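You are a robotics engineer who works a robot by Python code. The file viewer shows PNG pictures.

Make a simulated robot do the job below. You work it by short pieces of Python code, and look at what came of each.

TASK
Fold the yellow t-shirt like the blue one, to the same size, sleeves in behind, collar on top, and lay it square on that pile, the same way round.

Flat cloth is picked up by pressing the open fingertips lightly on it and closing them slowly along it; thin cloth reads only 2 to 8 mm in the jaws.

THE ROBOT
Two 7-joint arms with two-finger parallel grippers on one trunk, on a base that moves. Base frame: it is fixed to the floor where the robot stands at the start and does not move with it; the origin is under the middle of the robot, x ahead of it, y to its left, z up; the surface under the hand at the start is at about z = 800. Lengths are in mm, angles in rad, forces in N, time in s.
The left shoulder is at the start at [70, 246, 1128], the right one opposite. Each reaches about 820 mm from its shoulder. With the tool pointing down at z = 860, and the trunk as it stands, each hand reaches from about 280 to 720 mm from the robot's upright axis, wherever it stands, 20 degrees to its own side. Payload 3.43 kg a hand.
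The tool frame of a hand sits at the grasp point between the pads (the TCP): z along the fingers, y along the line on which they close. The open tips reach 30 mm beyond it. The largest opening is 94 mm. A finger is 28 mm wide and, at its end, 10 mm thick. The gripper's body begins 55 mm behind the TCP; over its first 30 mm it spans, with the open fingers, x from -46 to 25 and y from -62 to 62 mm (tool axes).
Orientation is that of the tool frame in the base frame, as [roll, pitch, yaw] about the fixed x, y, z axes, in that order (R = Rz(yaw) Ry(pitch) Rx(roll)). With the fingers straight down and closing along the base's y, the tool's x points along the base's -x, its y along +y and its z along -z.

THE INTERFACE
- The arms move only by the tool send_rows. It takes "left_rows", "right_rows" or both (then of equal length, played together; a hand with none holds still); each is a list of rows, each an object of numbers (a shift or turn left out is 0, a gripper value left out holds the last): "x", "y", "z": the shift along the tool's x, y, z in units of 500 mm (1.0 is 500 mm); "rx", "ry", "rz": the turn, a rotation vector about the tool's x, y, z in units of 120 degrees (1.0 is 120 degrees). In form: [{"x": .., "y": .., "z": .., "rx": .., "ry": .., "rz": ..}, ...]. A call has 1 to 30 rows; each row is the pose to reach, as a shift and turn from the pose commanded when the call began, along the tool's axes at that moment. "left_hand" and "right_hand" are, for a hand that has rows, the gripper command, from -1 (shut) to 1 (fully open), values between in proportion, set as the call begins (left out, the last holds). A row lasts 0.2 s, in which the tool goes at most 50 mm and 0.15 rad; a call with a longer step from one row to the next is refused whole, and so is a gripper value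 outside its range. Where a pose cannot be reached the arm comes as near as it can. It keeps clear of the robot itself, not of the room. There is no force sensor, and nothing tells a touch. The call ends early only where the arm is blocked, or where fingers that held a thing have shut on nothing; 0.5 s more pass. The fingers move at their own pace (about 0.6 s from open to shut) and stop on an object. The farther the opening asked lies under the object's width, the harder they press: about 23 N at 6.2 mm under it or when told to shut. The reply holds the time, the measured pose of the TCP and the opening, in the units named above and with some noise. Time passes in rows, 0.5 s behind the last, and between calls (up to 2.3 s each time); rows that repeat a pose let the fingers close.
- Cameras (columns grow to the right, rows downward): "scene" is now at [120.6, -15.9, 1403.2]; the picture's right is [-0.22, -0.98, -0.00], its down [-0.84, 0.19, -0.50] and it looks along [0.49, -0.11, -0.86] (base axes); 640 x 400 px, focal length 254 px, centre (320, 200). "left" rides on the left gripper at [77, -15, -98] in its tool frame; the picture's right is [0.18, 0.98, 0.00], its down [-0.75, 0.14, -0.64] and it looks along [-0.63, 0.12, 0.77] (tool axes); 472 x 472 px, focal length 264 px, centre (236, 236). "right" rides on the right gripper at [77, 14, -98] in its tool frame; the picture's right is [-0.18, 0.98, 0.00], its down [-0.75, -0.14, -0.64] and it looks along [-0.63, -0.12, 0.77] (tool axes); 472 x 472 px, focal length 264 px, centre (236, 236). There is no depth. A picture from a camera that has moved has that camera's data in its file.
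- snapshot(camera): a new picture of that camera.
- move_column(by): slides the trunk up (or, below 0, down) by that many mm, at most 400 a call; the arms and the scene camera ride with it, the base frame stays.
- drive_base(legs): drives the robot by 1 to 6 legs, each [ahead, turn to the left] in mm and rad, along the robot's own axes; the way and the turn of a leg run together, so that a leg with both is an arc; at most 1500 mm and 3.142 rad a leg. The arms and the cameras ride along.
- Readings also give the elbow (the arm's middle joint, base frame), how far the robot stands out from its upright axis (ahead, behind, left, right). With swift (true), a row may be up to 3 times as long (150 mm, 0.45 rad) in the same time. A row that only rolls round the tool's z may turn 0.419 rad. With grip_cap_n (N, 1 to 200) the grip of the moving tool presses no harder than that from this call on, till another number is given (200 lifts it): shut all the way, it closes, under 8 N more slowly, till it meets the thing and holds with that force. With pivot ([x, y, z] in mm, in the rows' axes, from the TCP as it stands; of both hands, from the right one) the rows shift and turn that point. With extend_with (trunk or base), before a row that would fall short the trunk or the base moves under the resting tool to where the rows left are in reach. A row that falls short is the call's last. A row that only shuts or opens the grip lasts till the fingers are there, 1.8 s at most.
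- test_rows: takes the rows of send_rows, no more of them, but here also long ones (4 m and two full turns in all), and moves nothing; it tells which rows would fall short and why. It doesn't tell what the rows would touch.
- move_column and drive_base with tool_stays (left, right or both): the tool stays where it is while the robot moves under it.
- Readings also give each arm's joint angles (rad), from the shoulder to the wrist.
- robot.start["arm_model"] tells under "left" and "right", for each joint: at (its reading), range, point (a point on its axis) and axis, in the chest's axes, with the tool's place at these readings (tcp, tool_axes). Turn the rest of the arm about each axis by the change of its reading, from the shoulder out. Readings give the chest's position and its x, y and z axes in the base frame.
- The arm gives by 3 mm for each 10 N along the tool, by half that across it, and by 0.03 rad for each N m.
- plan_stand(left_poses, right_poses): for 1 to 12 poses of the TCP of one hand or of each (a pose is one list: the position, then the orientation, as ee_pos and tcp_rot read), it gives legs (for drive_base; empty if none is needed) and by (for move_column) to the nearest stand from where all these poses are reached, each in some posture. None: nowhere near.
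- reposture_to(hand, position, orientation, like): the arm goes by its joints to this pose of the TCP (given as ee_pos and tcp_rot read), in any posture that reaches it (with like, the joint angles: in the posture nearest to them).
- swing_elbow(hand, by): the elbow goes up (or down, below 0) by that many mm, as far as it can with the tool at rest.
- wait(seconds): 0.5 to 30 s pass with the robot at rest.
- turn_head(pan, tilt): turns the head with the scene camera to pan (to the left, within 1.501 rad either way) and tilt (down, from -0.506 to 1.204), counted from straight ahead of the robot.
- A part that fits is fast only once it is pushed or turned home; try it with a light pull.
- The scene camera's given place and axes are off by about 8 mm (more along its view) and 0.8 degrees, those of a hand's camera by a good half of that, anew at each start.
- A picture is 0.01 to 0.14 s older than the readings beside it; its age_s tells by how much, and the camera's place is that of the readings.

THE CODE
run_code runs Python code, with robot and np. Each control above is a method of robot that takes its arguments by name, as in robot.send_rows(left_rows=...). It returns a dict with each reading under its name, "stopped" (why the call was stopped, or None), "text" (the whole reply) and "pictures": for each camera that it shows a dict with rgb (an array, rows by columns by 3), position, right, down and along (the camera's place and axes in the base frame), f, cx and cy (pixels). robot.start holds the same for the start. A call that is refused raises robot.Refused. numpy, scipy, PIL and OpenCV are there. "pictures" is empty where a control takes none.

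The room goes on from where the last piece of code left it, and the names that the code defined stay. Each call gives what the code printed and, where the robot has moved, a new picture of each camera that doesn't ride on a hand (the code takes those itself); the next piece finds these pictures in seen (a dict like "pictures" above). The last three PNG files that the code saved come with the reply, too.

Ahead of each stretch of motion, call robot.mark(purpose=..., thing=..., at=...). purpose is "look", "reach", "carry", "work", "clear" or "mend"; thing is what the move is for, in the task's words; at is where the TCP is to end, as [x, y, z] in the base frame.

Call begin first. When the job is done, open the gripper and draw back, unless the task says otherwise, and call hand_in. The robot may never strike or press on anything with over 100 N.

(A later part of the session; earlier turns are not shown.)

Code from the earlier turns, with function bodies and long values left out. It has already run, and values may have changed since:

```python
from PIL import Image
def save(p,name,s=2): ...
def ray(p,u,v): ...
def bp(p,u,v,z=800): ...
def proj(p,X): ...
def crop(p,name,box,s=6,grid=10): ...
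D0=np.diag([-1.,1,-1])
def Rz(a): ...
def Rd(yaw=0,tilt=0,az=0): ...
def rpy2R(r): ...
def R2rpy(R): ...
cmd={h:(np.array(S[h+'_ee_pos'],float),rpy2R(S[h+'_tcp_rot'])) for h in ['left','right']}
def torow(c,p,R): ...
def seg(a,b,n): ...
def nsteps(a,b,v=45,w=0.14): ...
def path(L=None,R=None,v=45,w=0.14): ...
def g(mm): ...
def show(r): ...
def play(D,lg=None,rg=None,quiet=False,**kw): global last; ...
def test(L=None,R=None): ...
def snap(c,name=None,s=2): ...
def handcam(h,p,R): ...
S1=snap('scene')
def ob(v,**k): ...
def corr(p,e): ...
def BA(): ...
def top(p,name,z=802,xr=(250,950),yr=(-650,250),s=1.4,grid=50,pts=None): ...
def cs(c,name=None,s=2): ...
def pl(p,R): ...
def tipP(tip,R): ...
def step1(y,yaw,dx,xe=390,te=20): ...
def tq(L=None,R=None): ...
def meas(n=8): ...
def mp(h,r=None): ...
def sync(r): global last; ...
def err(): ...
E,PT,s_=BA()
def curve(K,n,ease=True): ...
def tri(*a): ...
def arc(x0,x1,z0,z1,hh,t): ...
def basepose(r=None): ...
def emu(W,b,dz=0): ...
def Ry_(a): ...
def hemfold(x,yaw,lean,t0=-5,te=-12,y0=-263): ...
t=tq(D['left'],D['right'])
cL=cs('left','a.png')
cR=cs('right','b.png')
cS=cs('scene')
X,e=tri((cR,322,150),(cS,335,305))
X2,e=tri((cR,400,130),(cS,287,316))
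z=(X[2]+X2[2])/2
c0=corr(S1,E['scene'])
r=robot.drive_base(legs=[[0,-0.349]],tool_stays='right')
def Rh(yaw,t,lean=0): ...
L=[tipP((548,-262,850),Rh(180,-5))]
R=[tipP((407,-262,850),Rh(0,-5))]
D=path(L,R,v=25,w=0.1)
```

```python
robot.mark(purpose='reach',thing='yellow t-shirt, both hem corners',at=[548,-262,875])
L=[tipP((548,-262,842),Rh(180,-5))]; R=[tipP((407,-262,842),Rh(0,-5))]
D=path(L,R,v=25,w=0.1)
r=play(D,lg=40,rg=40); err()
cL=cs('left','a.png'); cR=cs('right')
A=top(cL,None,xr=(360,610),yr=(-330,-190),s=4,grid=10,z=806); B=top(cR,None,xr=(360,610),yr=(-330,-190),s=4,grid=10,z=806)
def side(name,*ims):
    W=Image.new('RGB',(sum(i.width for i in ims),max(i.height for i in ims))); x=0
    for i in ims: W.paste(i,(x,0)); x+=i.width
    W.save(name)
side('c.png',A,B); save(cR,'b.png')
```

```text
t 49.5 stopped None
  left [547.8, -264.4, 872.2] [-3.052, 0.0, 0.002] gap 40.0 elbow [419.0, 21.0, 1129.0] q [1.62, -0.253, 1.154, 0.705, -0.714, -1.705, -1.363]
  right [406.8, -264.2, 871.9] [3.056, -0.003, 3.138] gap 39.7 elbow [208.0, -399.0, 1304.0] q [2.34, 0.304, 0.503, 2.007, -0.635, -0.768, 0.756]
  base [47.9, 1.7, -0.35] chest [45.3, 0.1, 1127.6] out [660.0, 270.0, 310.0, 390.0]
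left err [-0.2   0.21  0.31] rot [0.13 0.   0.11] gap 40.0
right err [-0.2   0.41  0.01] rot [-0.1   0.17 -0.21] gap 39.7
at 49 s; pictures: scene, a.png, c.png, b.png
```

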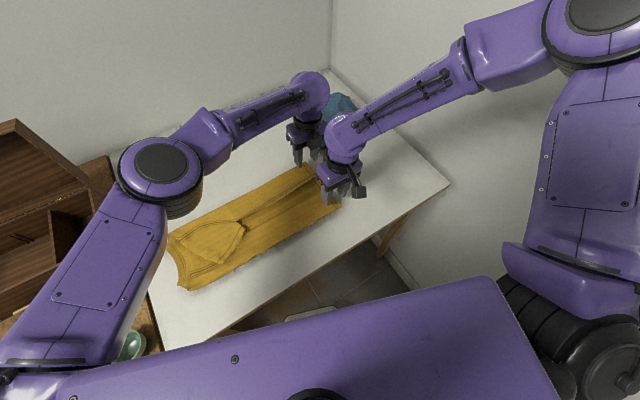

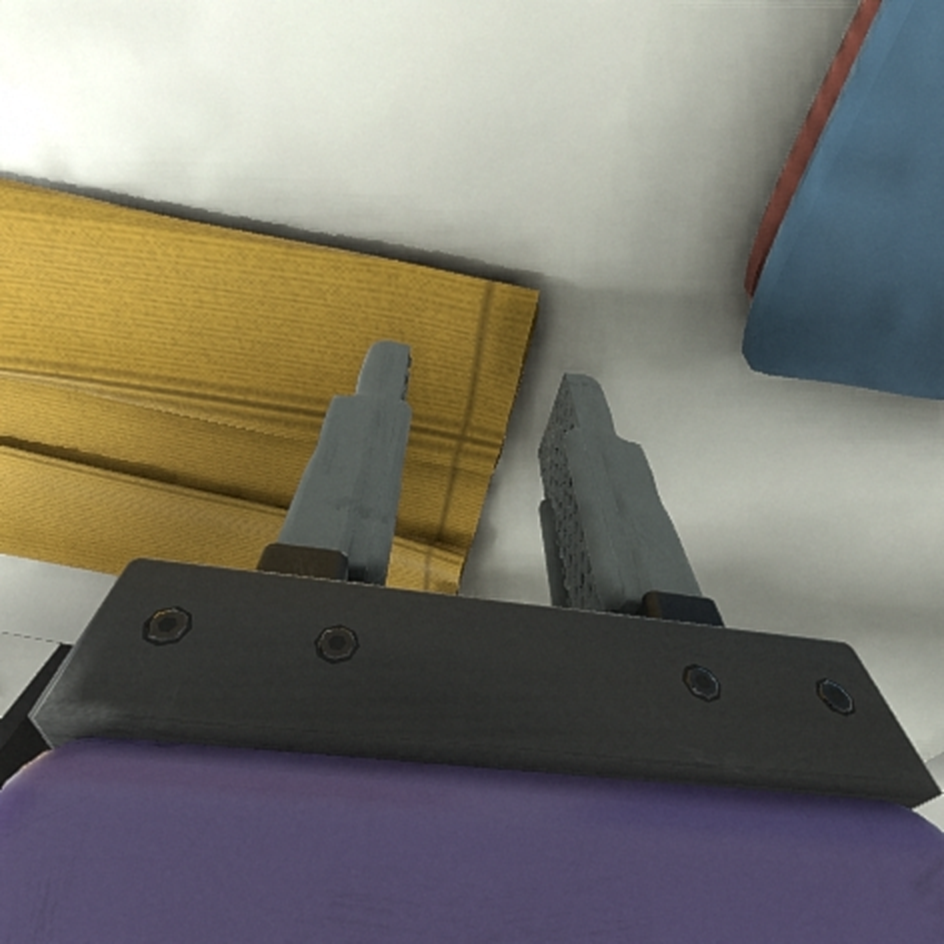

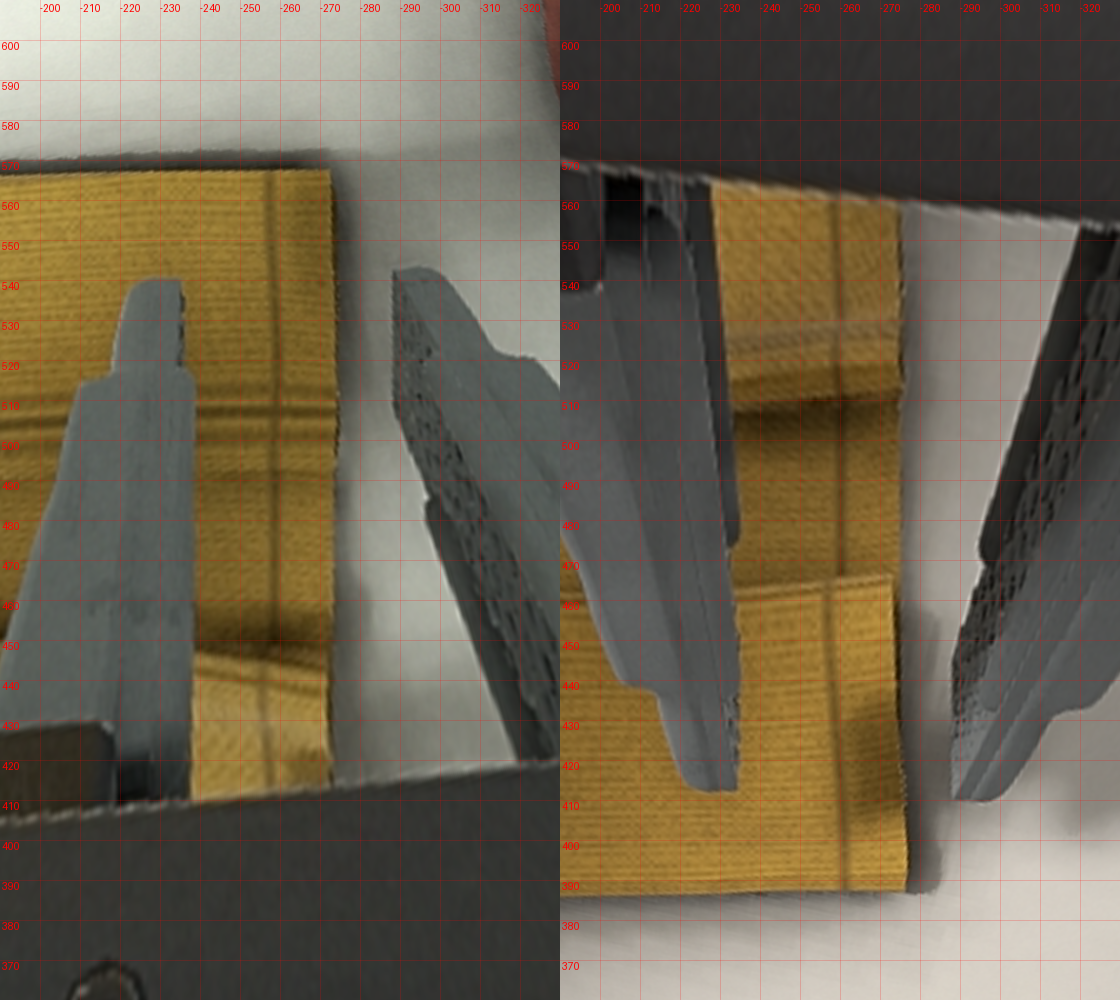

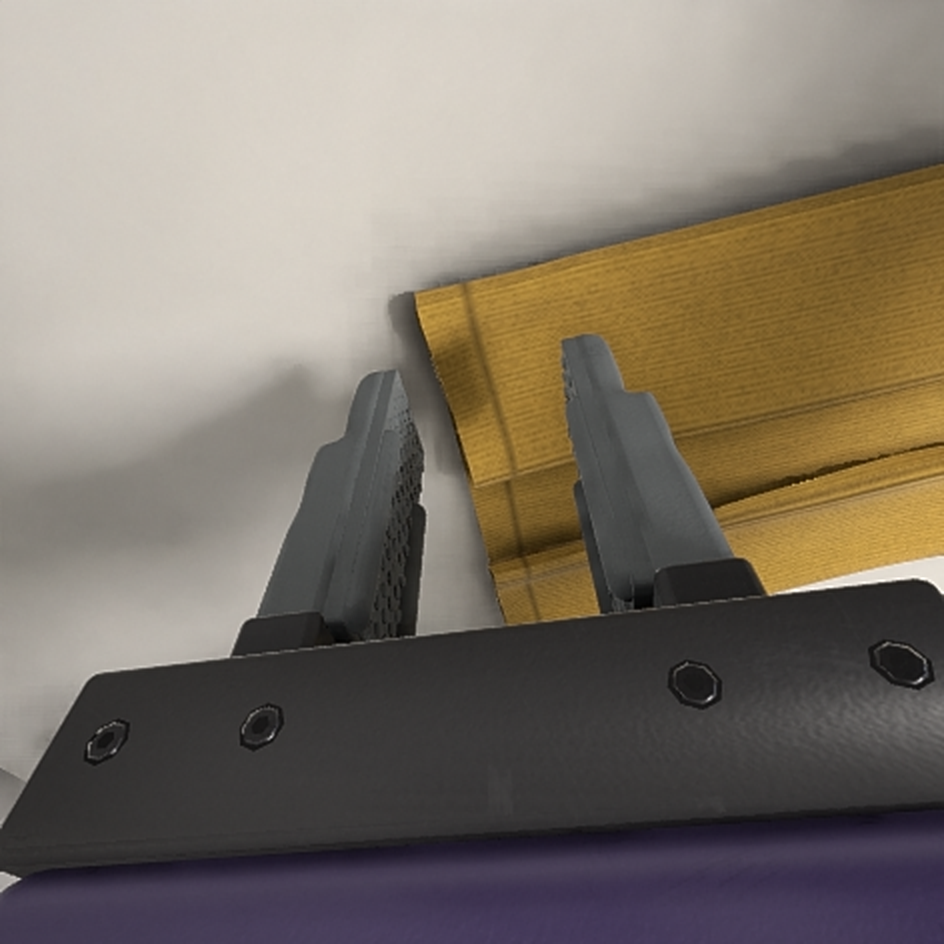

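```python
L=[tipP((548,-260,812),Rh(180,-7)),tipP((548,-260,800.8),Rh(180,-7))]
R=[tipP((408,-262,812),Rh(0,-7)),tipP((408,-262,801.8),Rh(0,-7))]
D=path(L,R,v=[12,4])
t=tq(D['left'],D['right']); print(t)
if t.startswith('every'):
    robot.mark(purpose='reach',thing='yellow t-shirt, both hem corners',at=list(L[-1][0]))
    r=play(D); err()
cL=cs('left','a.png'); cR=cs('right','b.png')
```

```text
every row is in reach
t 51.2 stopped None
  left [547.9, -263.4, 833.1] [-3.021, -0.002, 0.002] gap 39.7 elbow [403.0, 5.0, 1101.0] q [1.522, -0.33, 1.101, 0.557, -0.735, -1.689, -1.422]
  right [408.3, -265.5, 833.6] [3.025, 0.0, 3.14] gap 39.7 elbow [227.0, -401.0, 1281.0] q [2.236, 0.286, 0.473, 1.965, -0.691, -0.668, 0.712]
  base [47.9, 1.7, -0.35] chest [44.8, 0.6, 1127.7] out [660.0, 270.0, 320.0, 380.0]
left err [-0.1   0.26  2.52] rot [-0.09 -0.11  0.11] gap 39.7
right err [0.3  0.16 2.02] rot [-0.32  0.   -0.09] gap 39.7
at 51 s; pictures: scene, a.png, b.png
```

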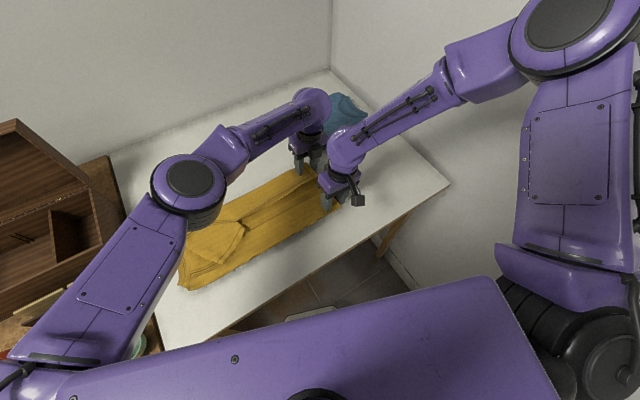

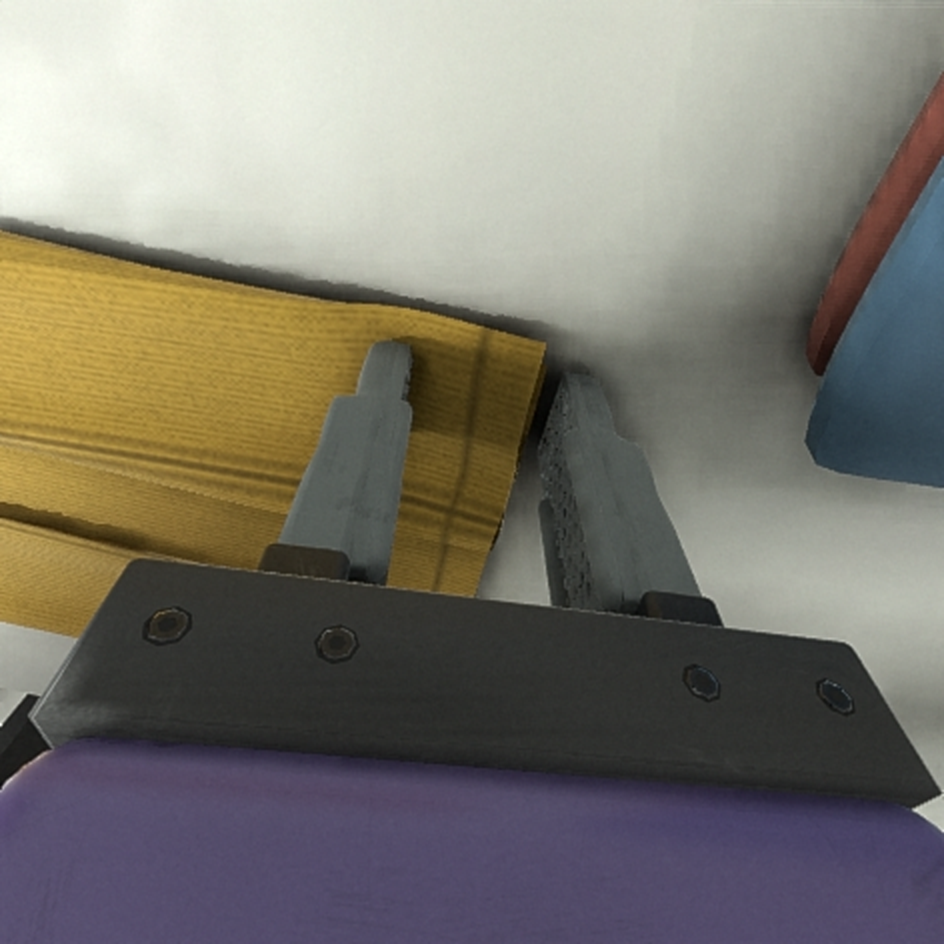

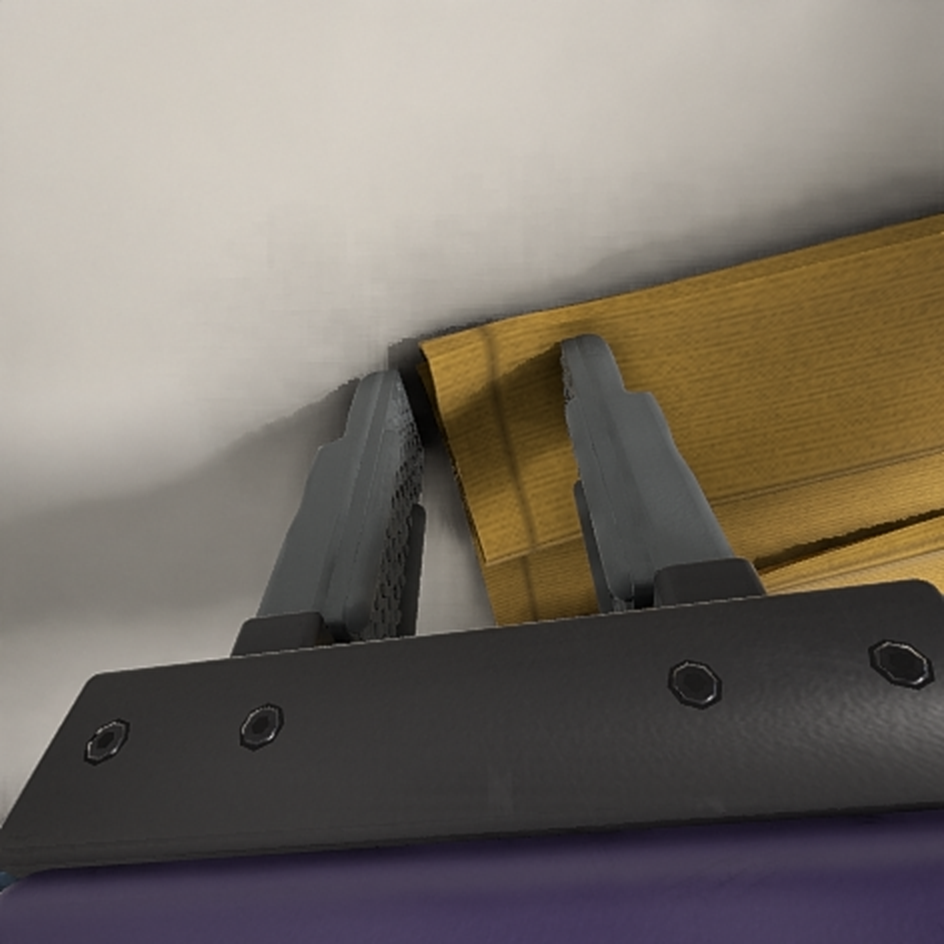

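```python
robot.mark(purpose='work',thing='yellow t-shirt, pinch the hem corners',at=list(cmd['left'][0]))
D={h:[cmd[h]]*4 for h in cmd}
r=play(D,lg=0,rg=0,grip_cap_n=22); err()
cL=cs('left','a.png'); cR=cs('right','b.png'); cS=cs('scene'); top(cS,'c.png',xr=(300,680),yr=(-350,220),s=2.2,grid=25,z=808)
```

```text
t 52.3 stopped None
  left [547.6, -263.5, 833.0] [-3.023, -0.003, 0.002] gap 5.0 elbow [404.0, 6.0, 1102.0] q [1.525, -0.326, 1.101, 0.565, -0.737, -1.686, -1.419]
  right [408.3, -265.4, 833.4] [3.016, 0.007, 3.14] gap 4.3 elbow [226.0, -404.0, 1280.0] q [2.236, 0.295, 0.473, 1.969, -0.696, -0.658, 0.707]
  base [47.9, 1.7, -0.35] chest [44.8, 0.4, 1127.6] out [660.0, 270.0, 320.0, 390.0]
left err [-0.4   0.16  2.42] rot [-0.2  -0.17  0.11] gap 5.0
right err [0.3  0.26 1.82] rot [ 0.2  -0.4  -0.09] gap 4.3
at 52 s; pictures: scene, a.png, b.png, c.png
```

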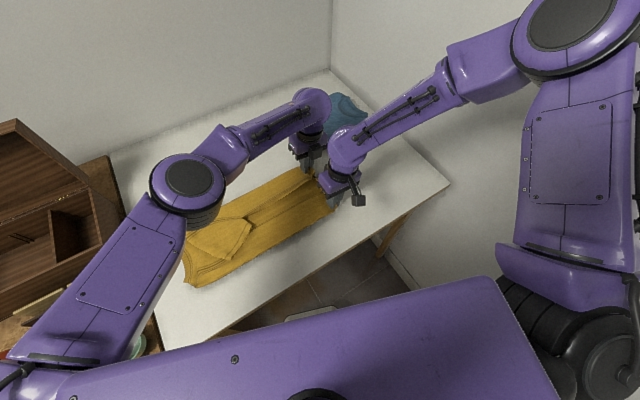

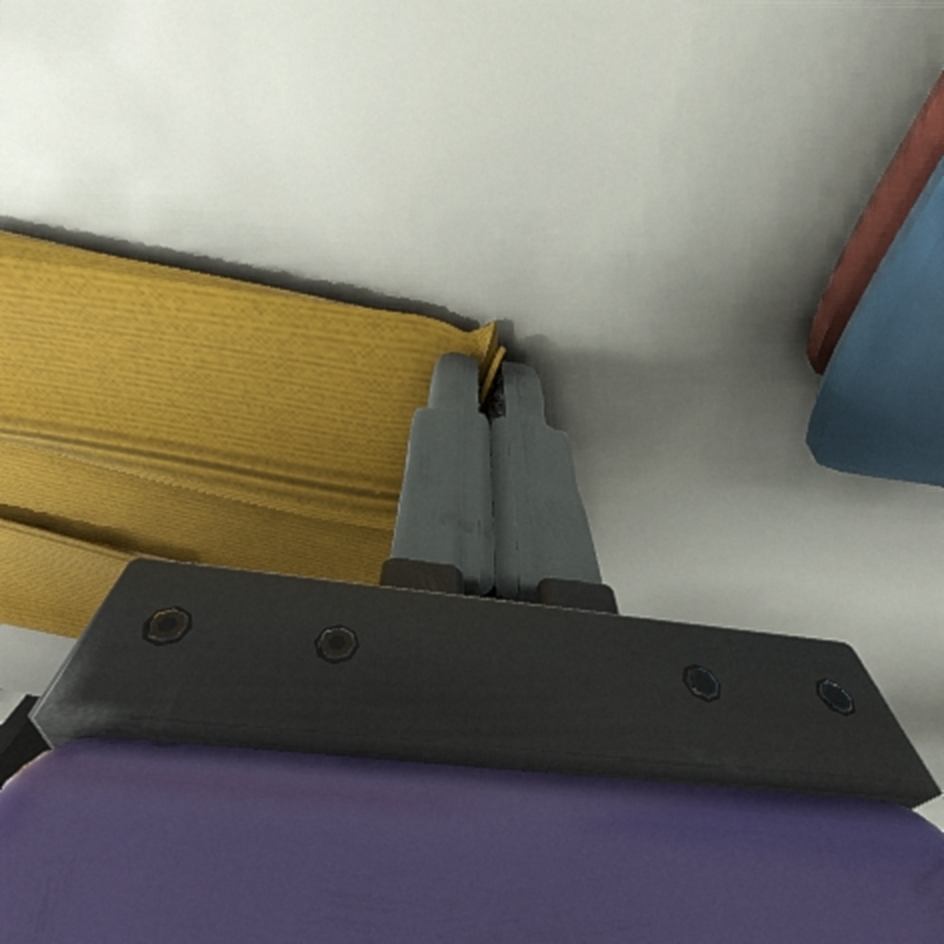

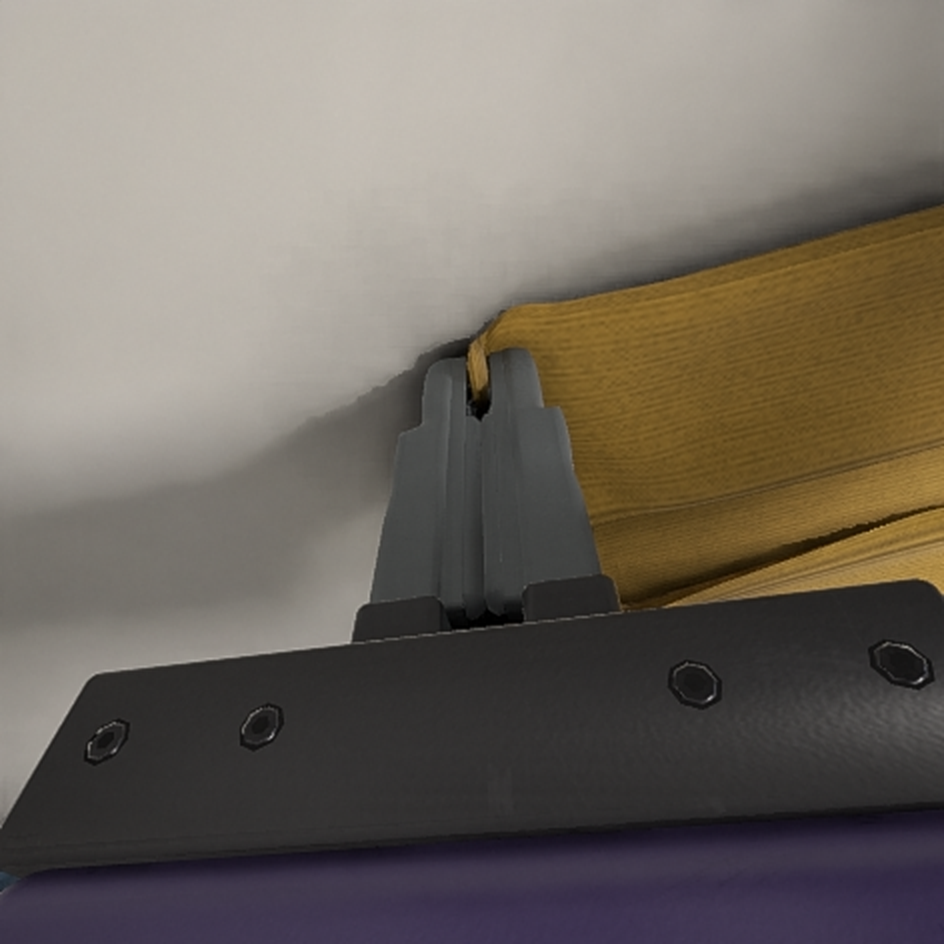

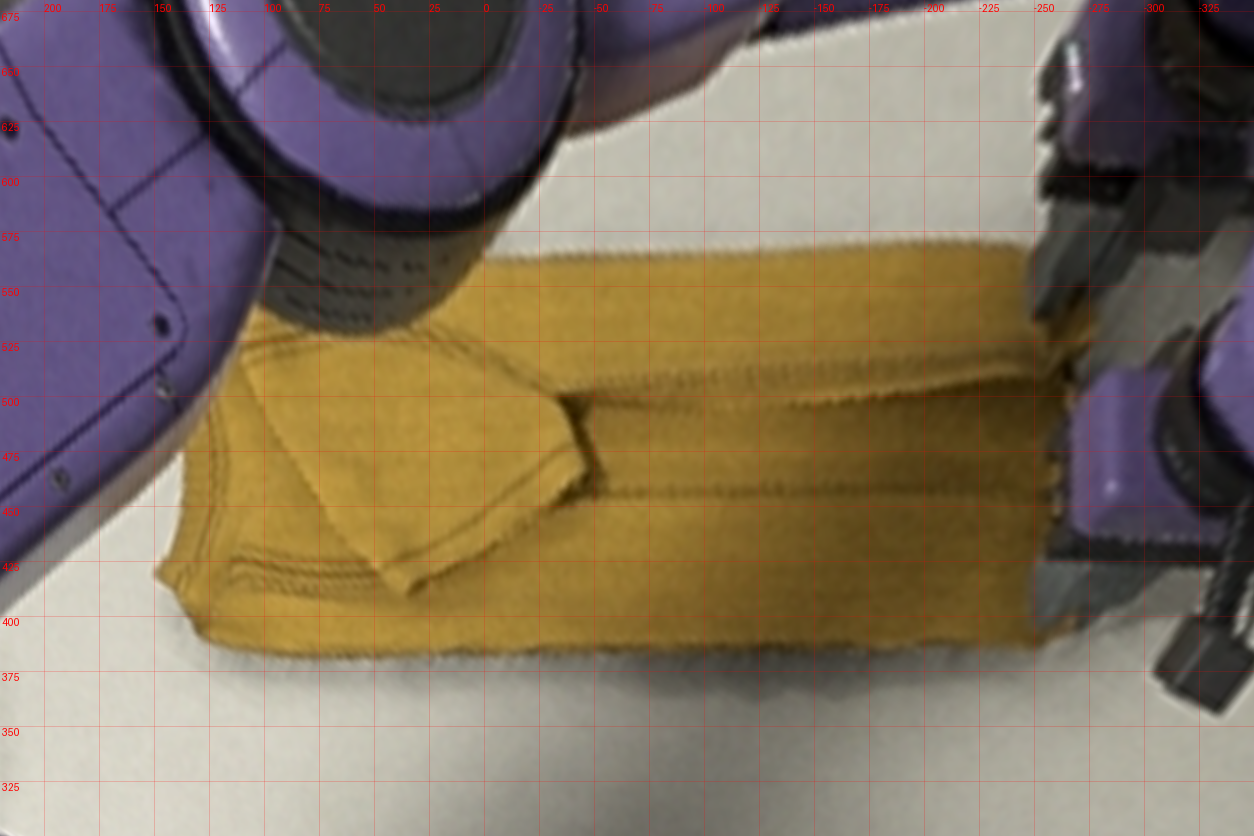

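```python
n=20
tt=np.arange(1,n+1)/n; tt=0.5*tt+0.5*(0.5-0.5*np.cos(np.pi*tt))
DL=[];DR=[]
for t in tt:
    y,z=arc(-261,99,803,824,135,t); a=-7+(-16+7)*t
    DL.append(tipP((548-3*t,y+1*(1-t),z),Rh(180,a))); DR.append(tipP((408-3*t,y-1*(1-t),z),Rh(0,a)))
t=tq(DL,DR); print(t)
if t.startswith('every'):
    robot.mark(purpose='work',thing='yellow t-shirt, fold the hem up to the shoulders',at=list(DL[-1][0]))
    r=play({'left':DL[:8],'right':DR[:8]}); err()
cL=cs('left','a.png'); cR=cs('right','b.png'); cS=cs('scene'); crop(cS,'c.png',(150,100,400,320),4)
```

```text
every row is in reach
t 54.5 stopped None
  left [546.6, -155.1, 965.0] [-2.964, -0.002, -0.002] gap 5.0 elbow [461.0, 130.0, 1216.0] q [1.922, 0.155, 1.166, 1.321, -0.593, -1.836, -1.166]
  right [406.7, -156.9, 964.8] [2.964, 0.0, 3.136] gap 4.0 elbow [192.0, -368.0, 1339.0] q [2.477, 0.244, 0.768, 2.012, -0.37, -0.932, 0.902]
  base [47.9, 1.7, -0.35] chest [45.5, -0.1, 1127.1] out [630.0, 270.0, 340.0, 370.0]
left err [-0.28  0.72  0.31] rot [-0.18 -0.11 -0.11] gap 5.0
right err [-0.18  0.18  0.11] rot [-0.18  0.   -0.32] gap 4.0
at 55 s; pictures: scene, a.png, b.png, c.png
```

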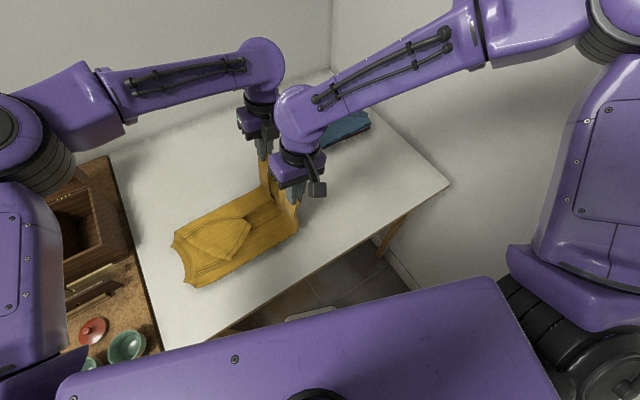

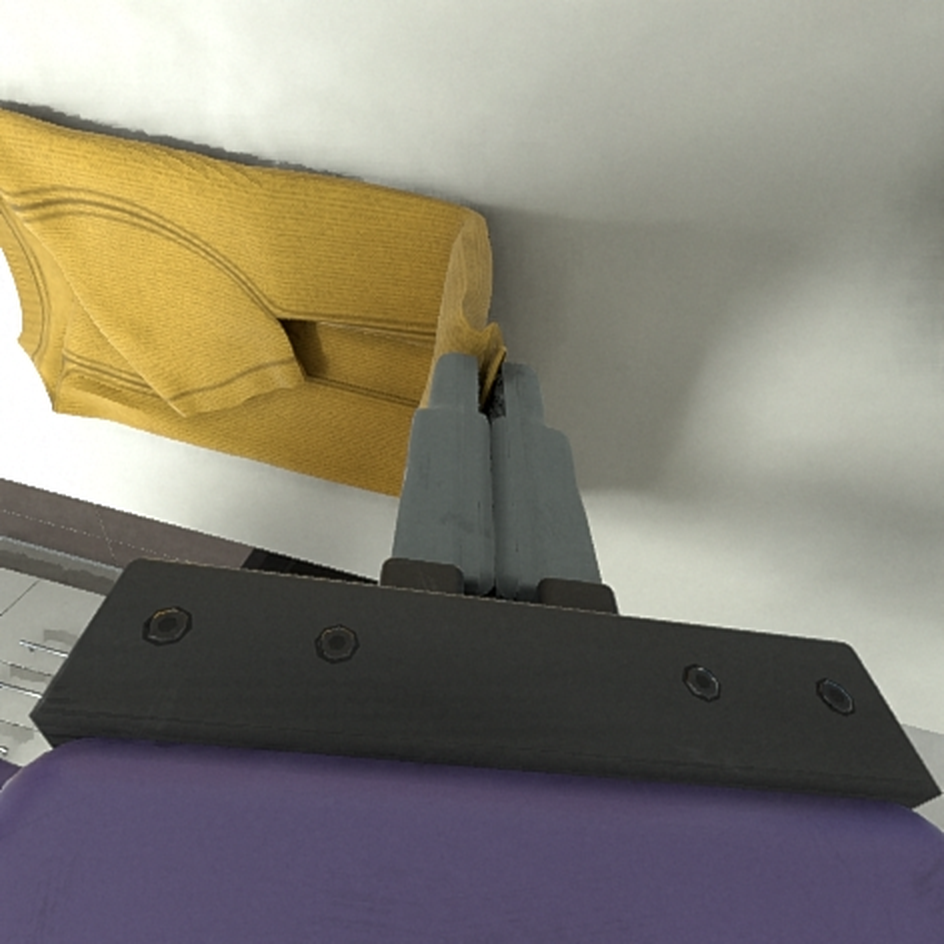

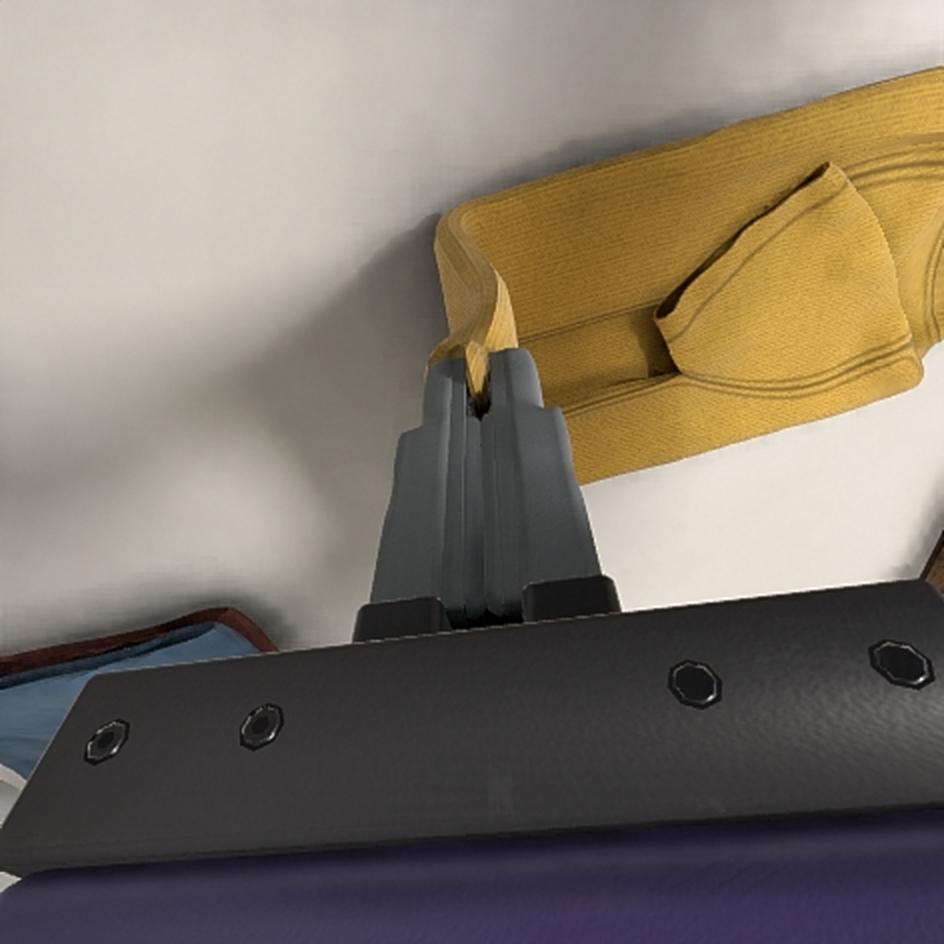

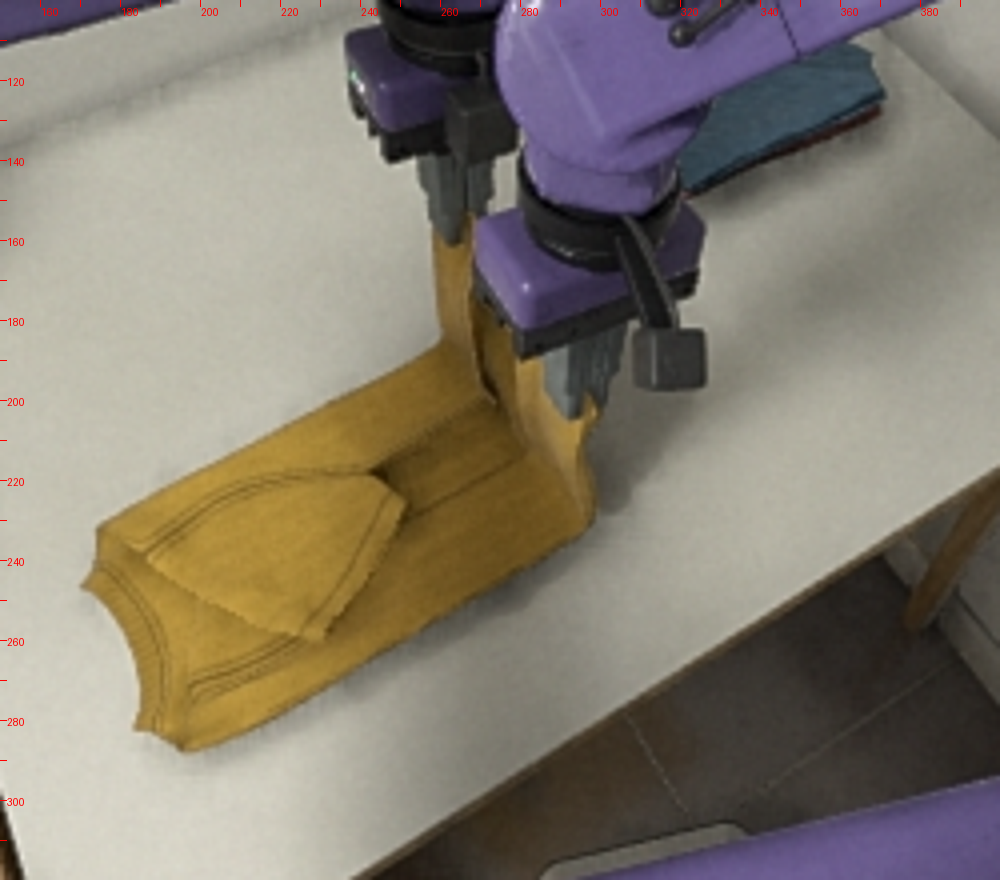

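```python
r=play({'left':DL[8:],'right':DR[8:]}); err()
cL=cs('left','a.png'); cR=cs('right','b.png'); cS=cs('scene')
A=top(cL,None,xr=(350,610),yr=(-110,190),s=2,grid=25,z=812); B=top(cR,None,xr=(350,610),yr=(-110,190),s=2,grid=25,z=812); C=top(cS,None,xr=(350,610),yr=(-110,190),s=2,grid=25,z=812)
side('c.png',A,B,C)
```

```text
t 58.8 stopped None
  left [544.2, 91.3, 852.5] [-2.866, -0.002, -0.002] gap 4.7 elbow [454.0, 333.0, 1171.0] q [1.871, 0.874, 0.956, 1.965, -1.072, -1.703, -1.236]
  right [405.4, 91.4, 852.6] [2.862, -0.002, -3.14] gap 4.0 elbow [316.0, -258.0, 1164.0] q [1.747, -0.243, 1.19, 1.55, -1.025, -1.035, 1.609]
  base [47.9, 1.7, -0.35] chest [45.5, 0.1, 1127.1] out [540.0, 270.0, 530.0, 310.0]
left err [-0.8   0.57 -0.34] rot [-0.21 -0.11 -0.11] gap 4.7
right err [ 0.4   0.67 -0.24] rot [0.02 0.11 0.09] gap 4.0
at 59 s; pictures: scene, a.png, b.png, c.png
```

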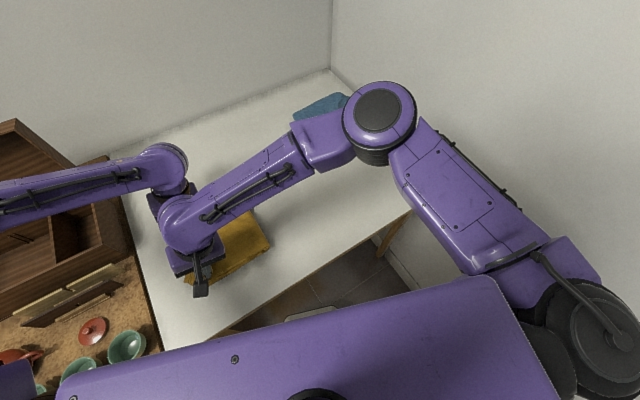

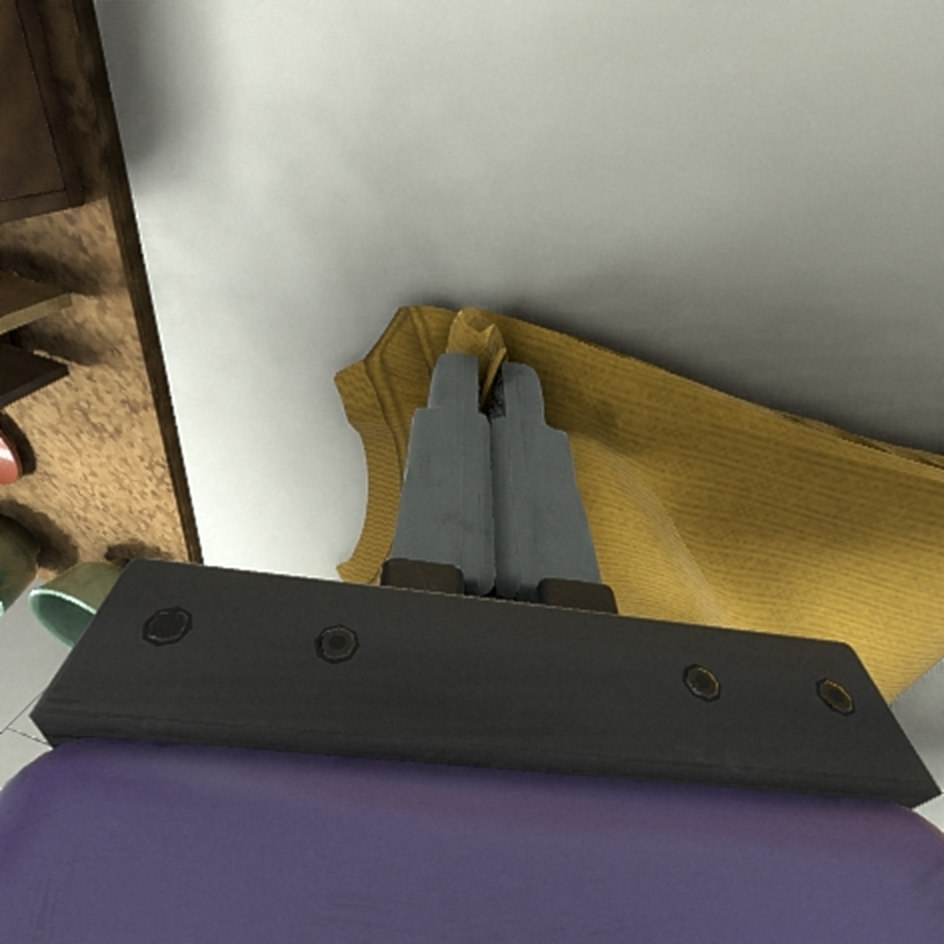

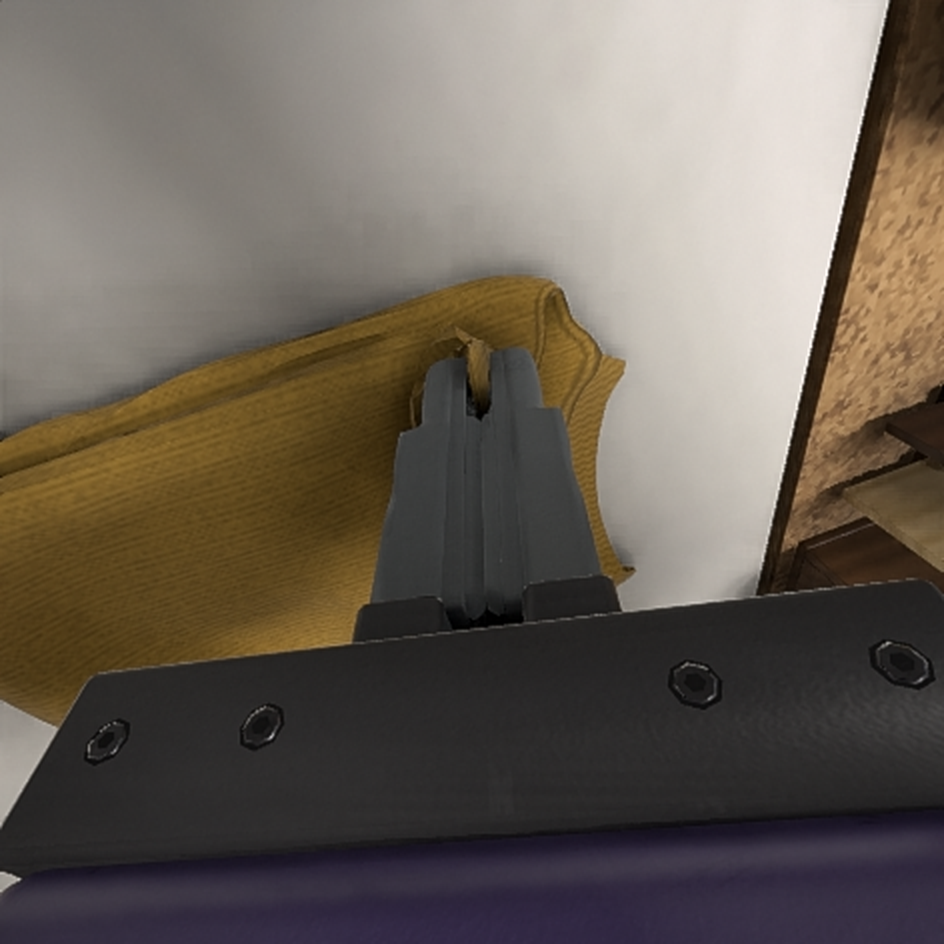

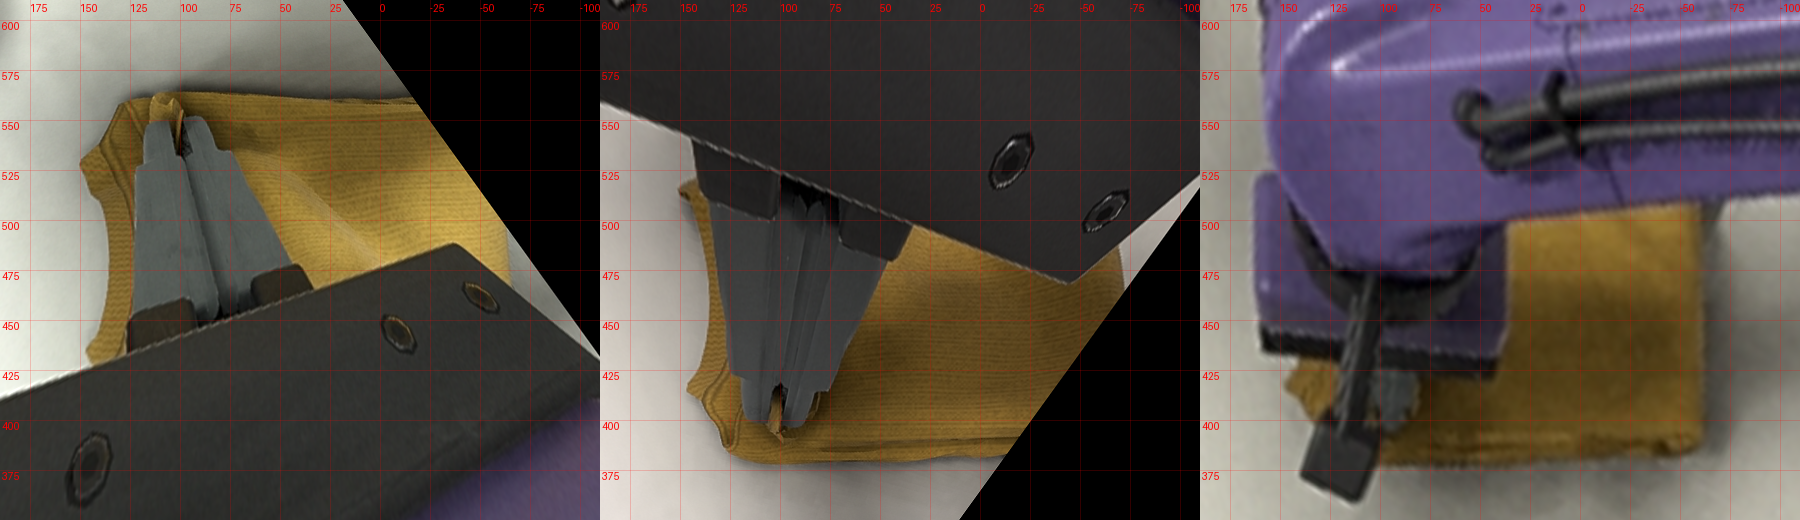

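```python
robot.mark(purpose='mend',thing='yellow t-shirt, roll the half fold 15 mm out',at=[545,62,853])
K=curve([(0,99,824,-16),(0,80,868,-15),(0,35,912,-13),(0,-20,935,-11)],7)
D={'left':[tipP((545.5,y,z),Rh(180,a)) for _,y,z,a in K],'right':[tipP((405.5,y,z),Rh(0,a)) for _,y,z,a in K]}
t=tq(D['left'],D['right']); print(t)
if t.startswith('every'): r=play(D,quiet=True); err()
cL=cs('left','a.png'); cR=cs('right','b.png'); cS=cs('scene')
A=top(cL,None,xr=(350,610),yr=(-130,170),s=2,grid=25,z=812); B=top(cR,None,xr=(350,610),yr=(-130,170),s=2,grid=25,z=812); C=top(cS,None,xr=(350,610),yr=(-130,170),s=2,grid=25,z=812)
side('c.png',A,B,C)
```

```text
every row is in reach
left err [-0.7   0.62  0.35] rot [ 0.21 -0.11 -0.11] gap 4.7
right err [0.1  0.52 0.05] rot [ 0.09  0.11 -0.21] gap 4.0
at 61 s; pictures: scene, a.png, b.png, c.png
```

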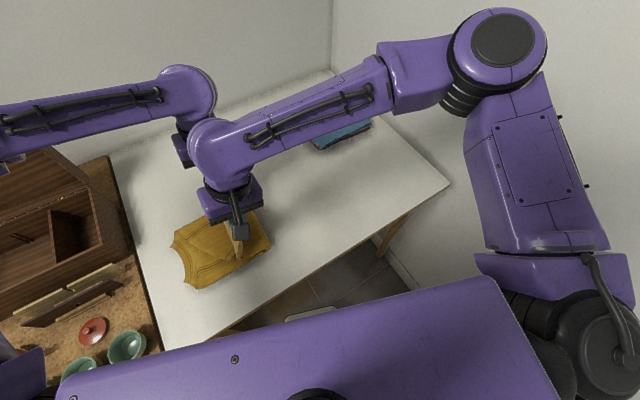

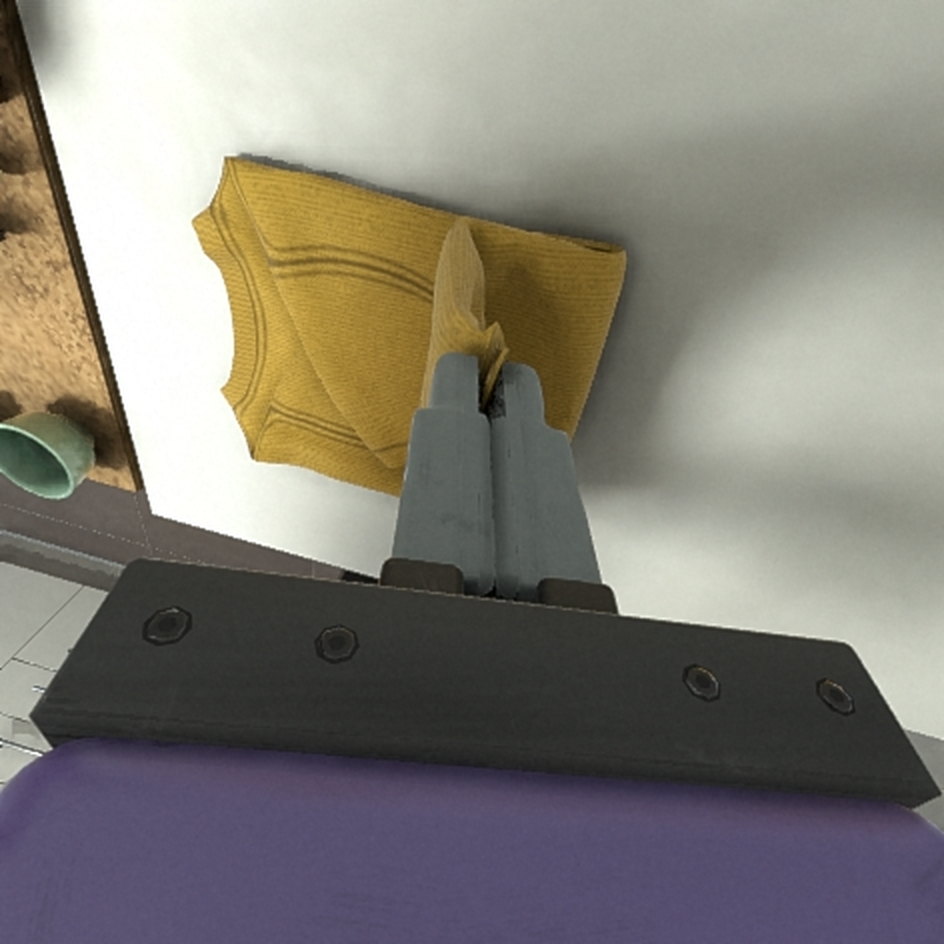

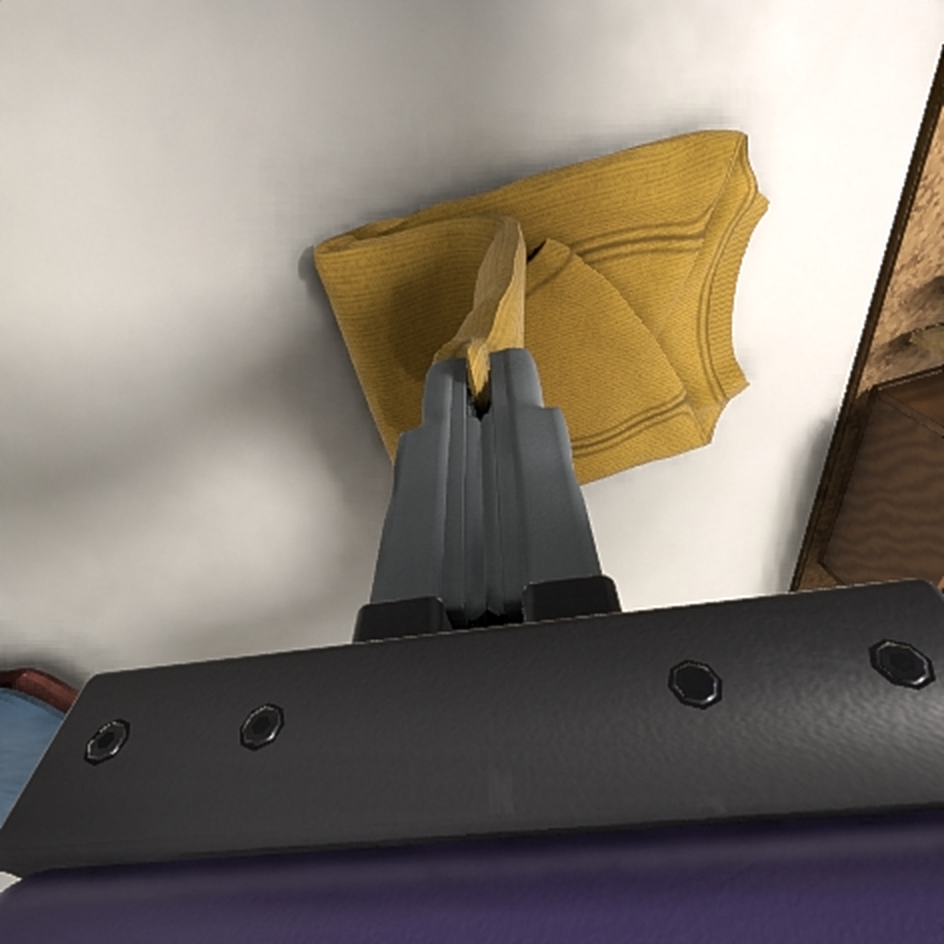

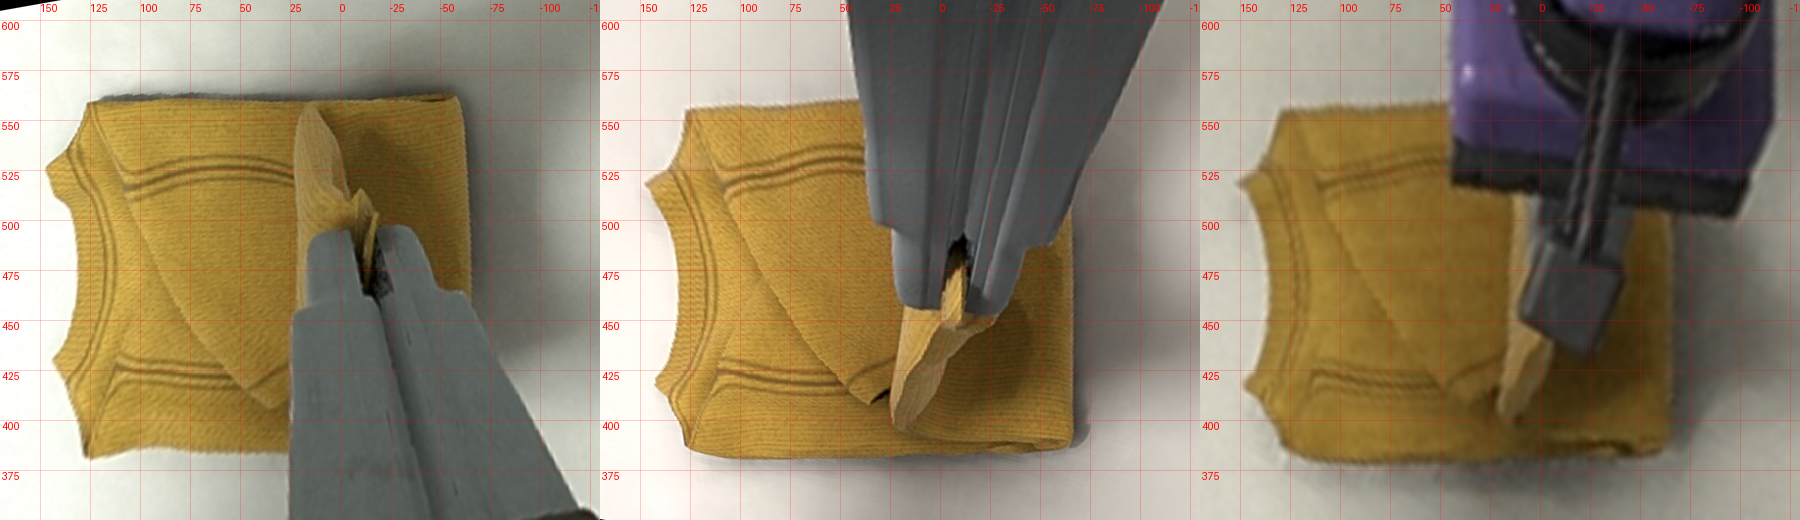

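```python
K=curve([(0,-20,935,-11),(0,-42,976,-10),(0,-72,992,-9),(0,-112,962,-8)],6)
D={'left':[tipP((545.5,y,z),Rh(180,a)) for _,y,z,a in K],'right':[tipP((405.5,y,z),Rh(0,a)) for _,y,z,a in K]}
t=tq(D['left'],D['right']); print(t)
if t.startswith('every'): r=play(D,quiet=True); err()
cL=cs('left','a.png'); cR=cs('right','b.png'); cS=cs('scene')
A=top(cL,None,xr=(350,610),yr=(-130,170),s=2,grid=25,z=812); B=top(cR,None,xr=(350,610),yr=(-130,170),s=2,grid=25,z=812); C=top(cS,None,xr=(350,610),yr=(-130,170),s=2,grid=25,z=812)
side('c.png',A,B,C)
```

```text
every row is in reach
left err [-0.3   0.58  0.09] rot [-0. -0.  0.] gap 4.7
right err [-0.1   0.38  0.19] rot [ 0.11  0.11 -0.02] gap 4.0
at 63 s; pictures: scene, a.png, b.png, c.png
```

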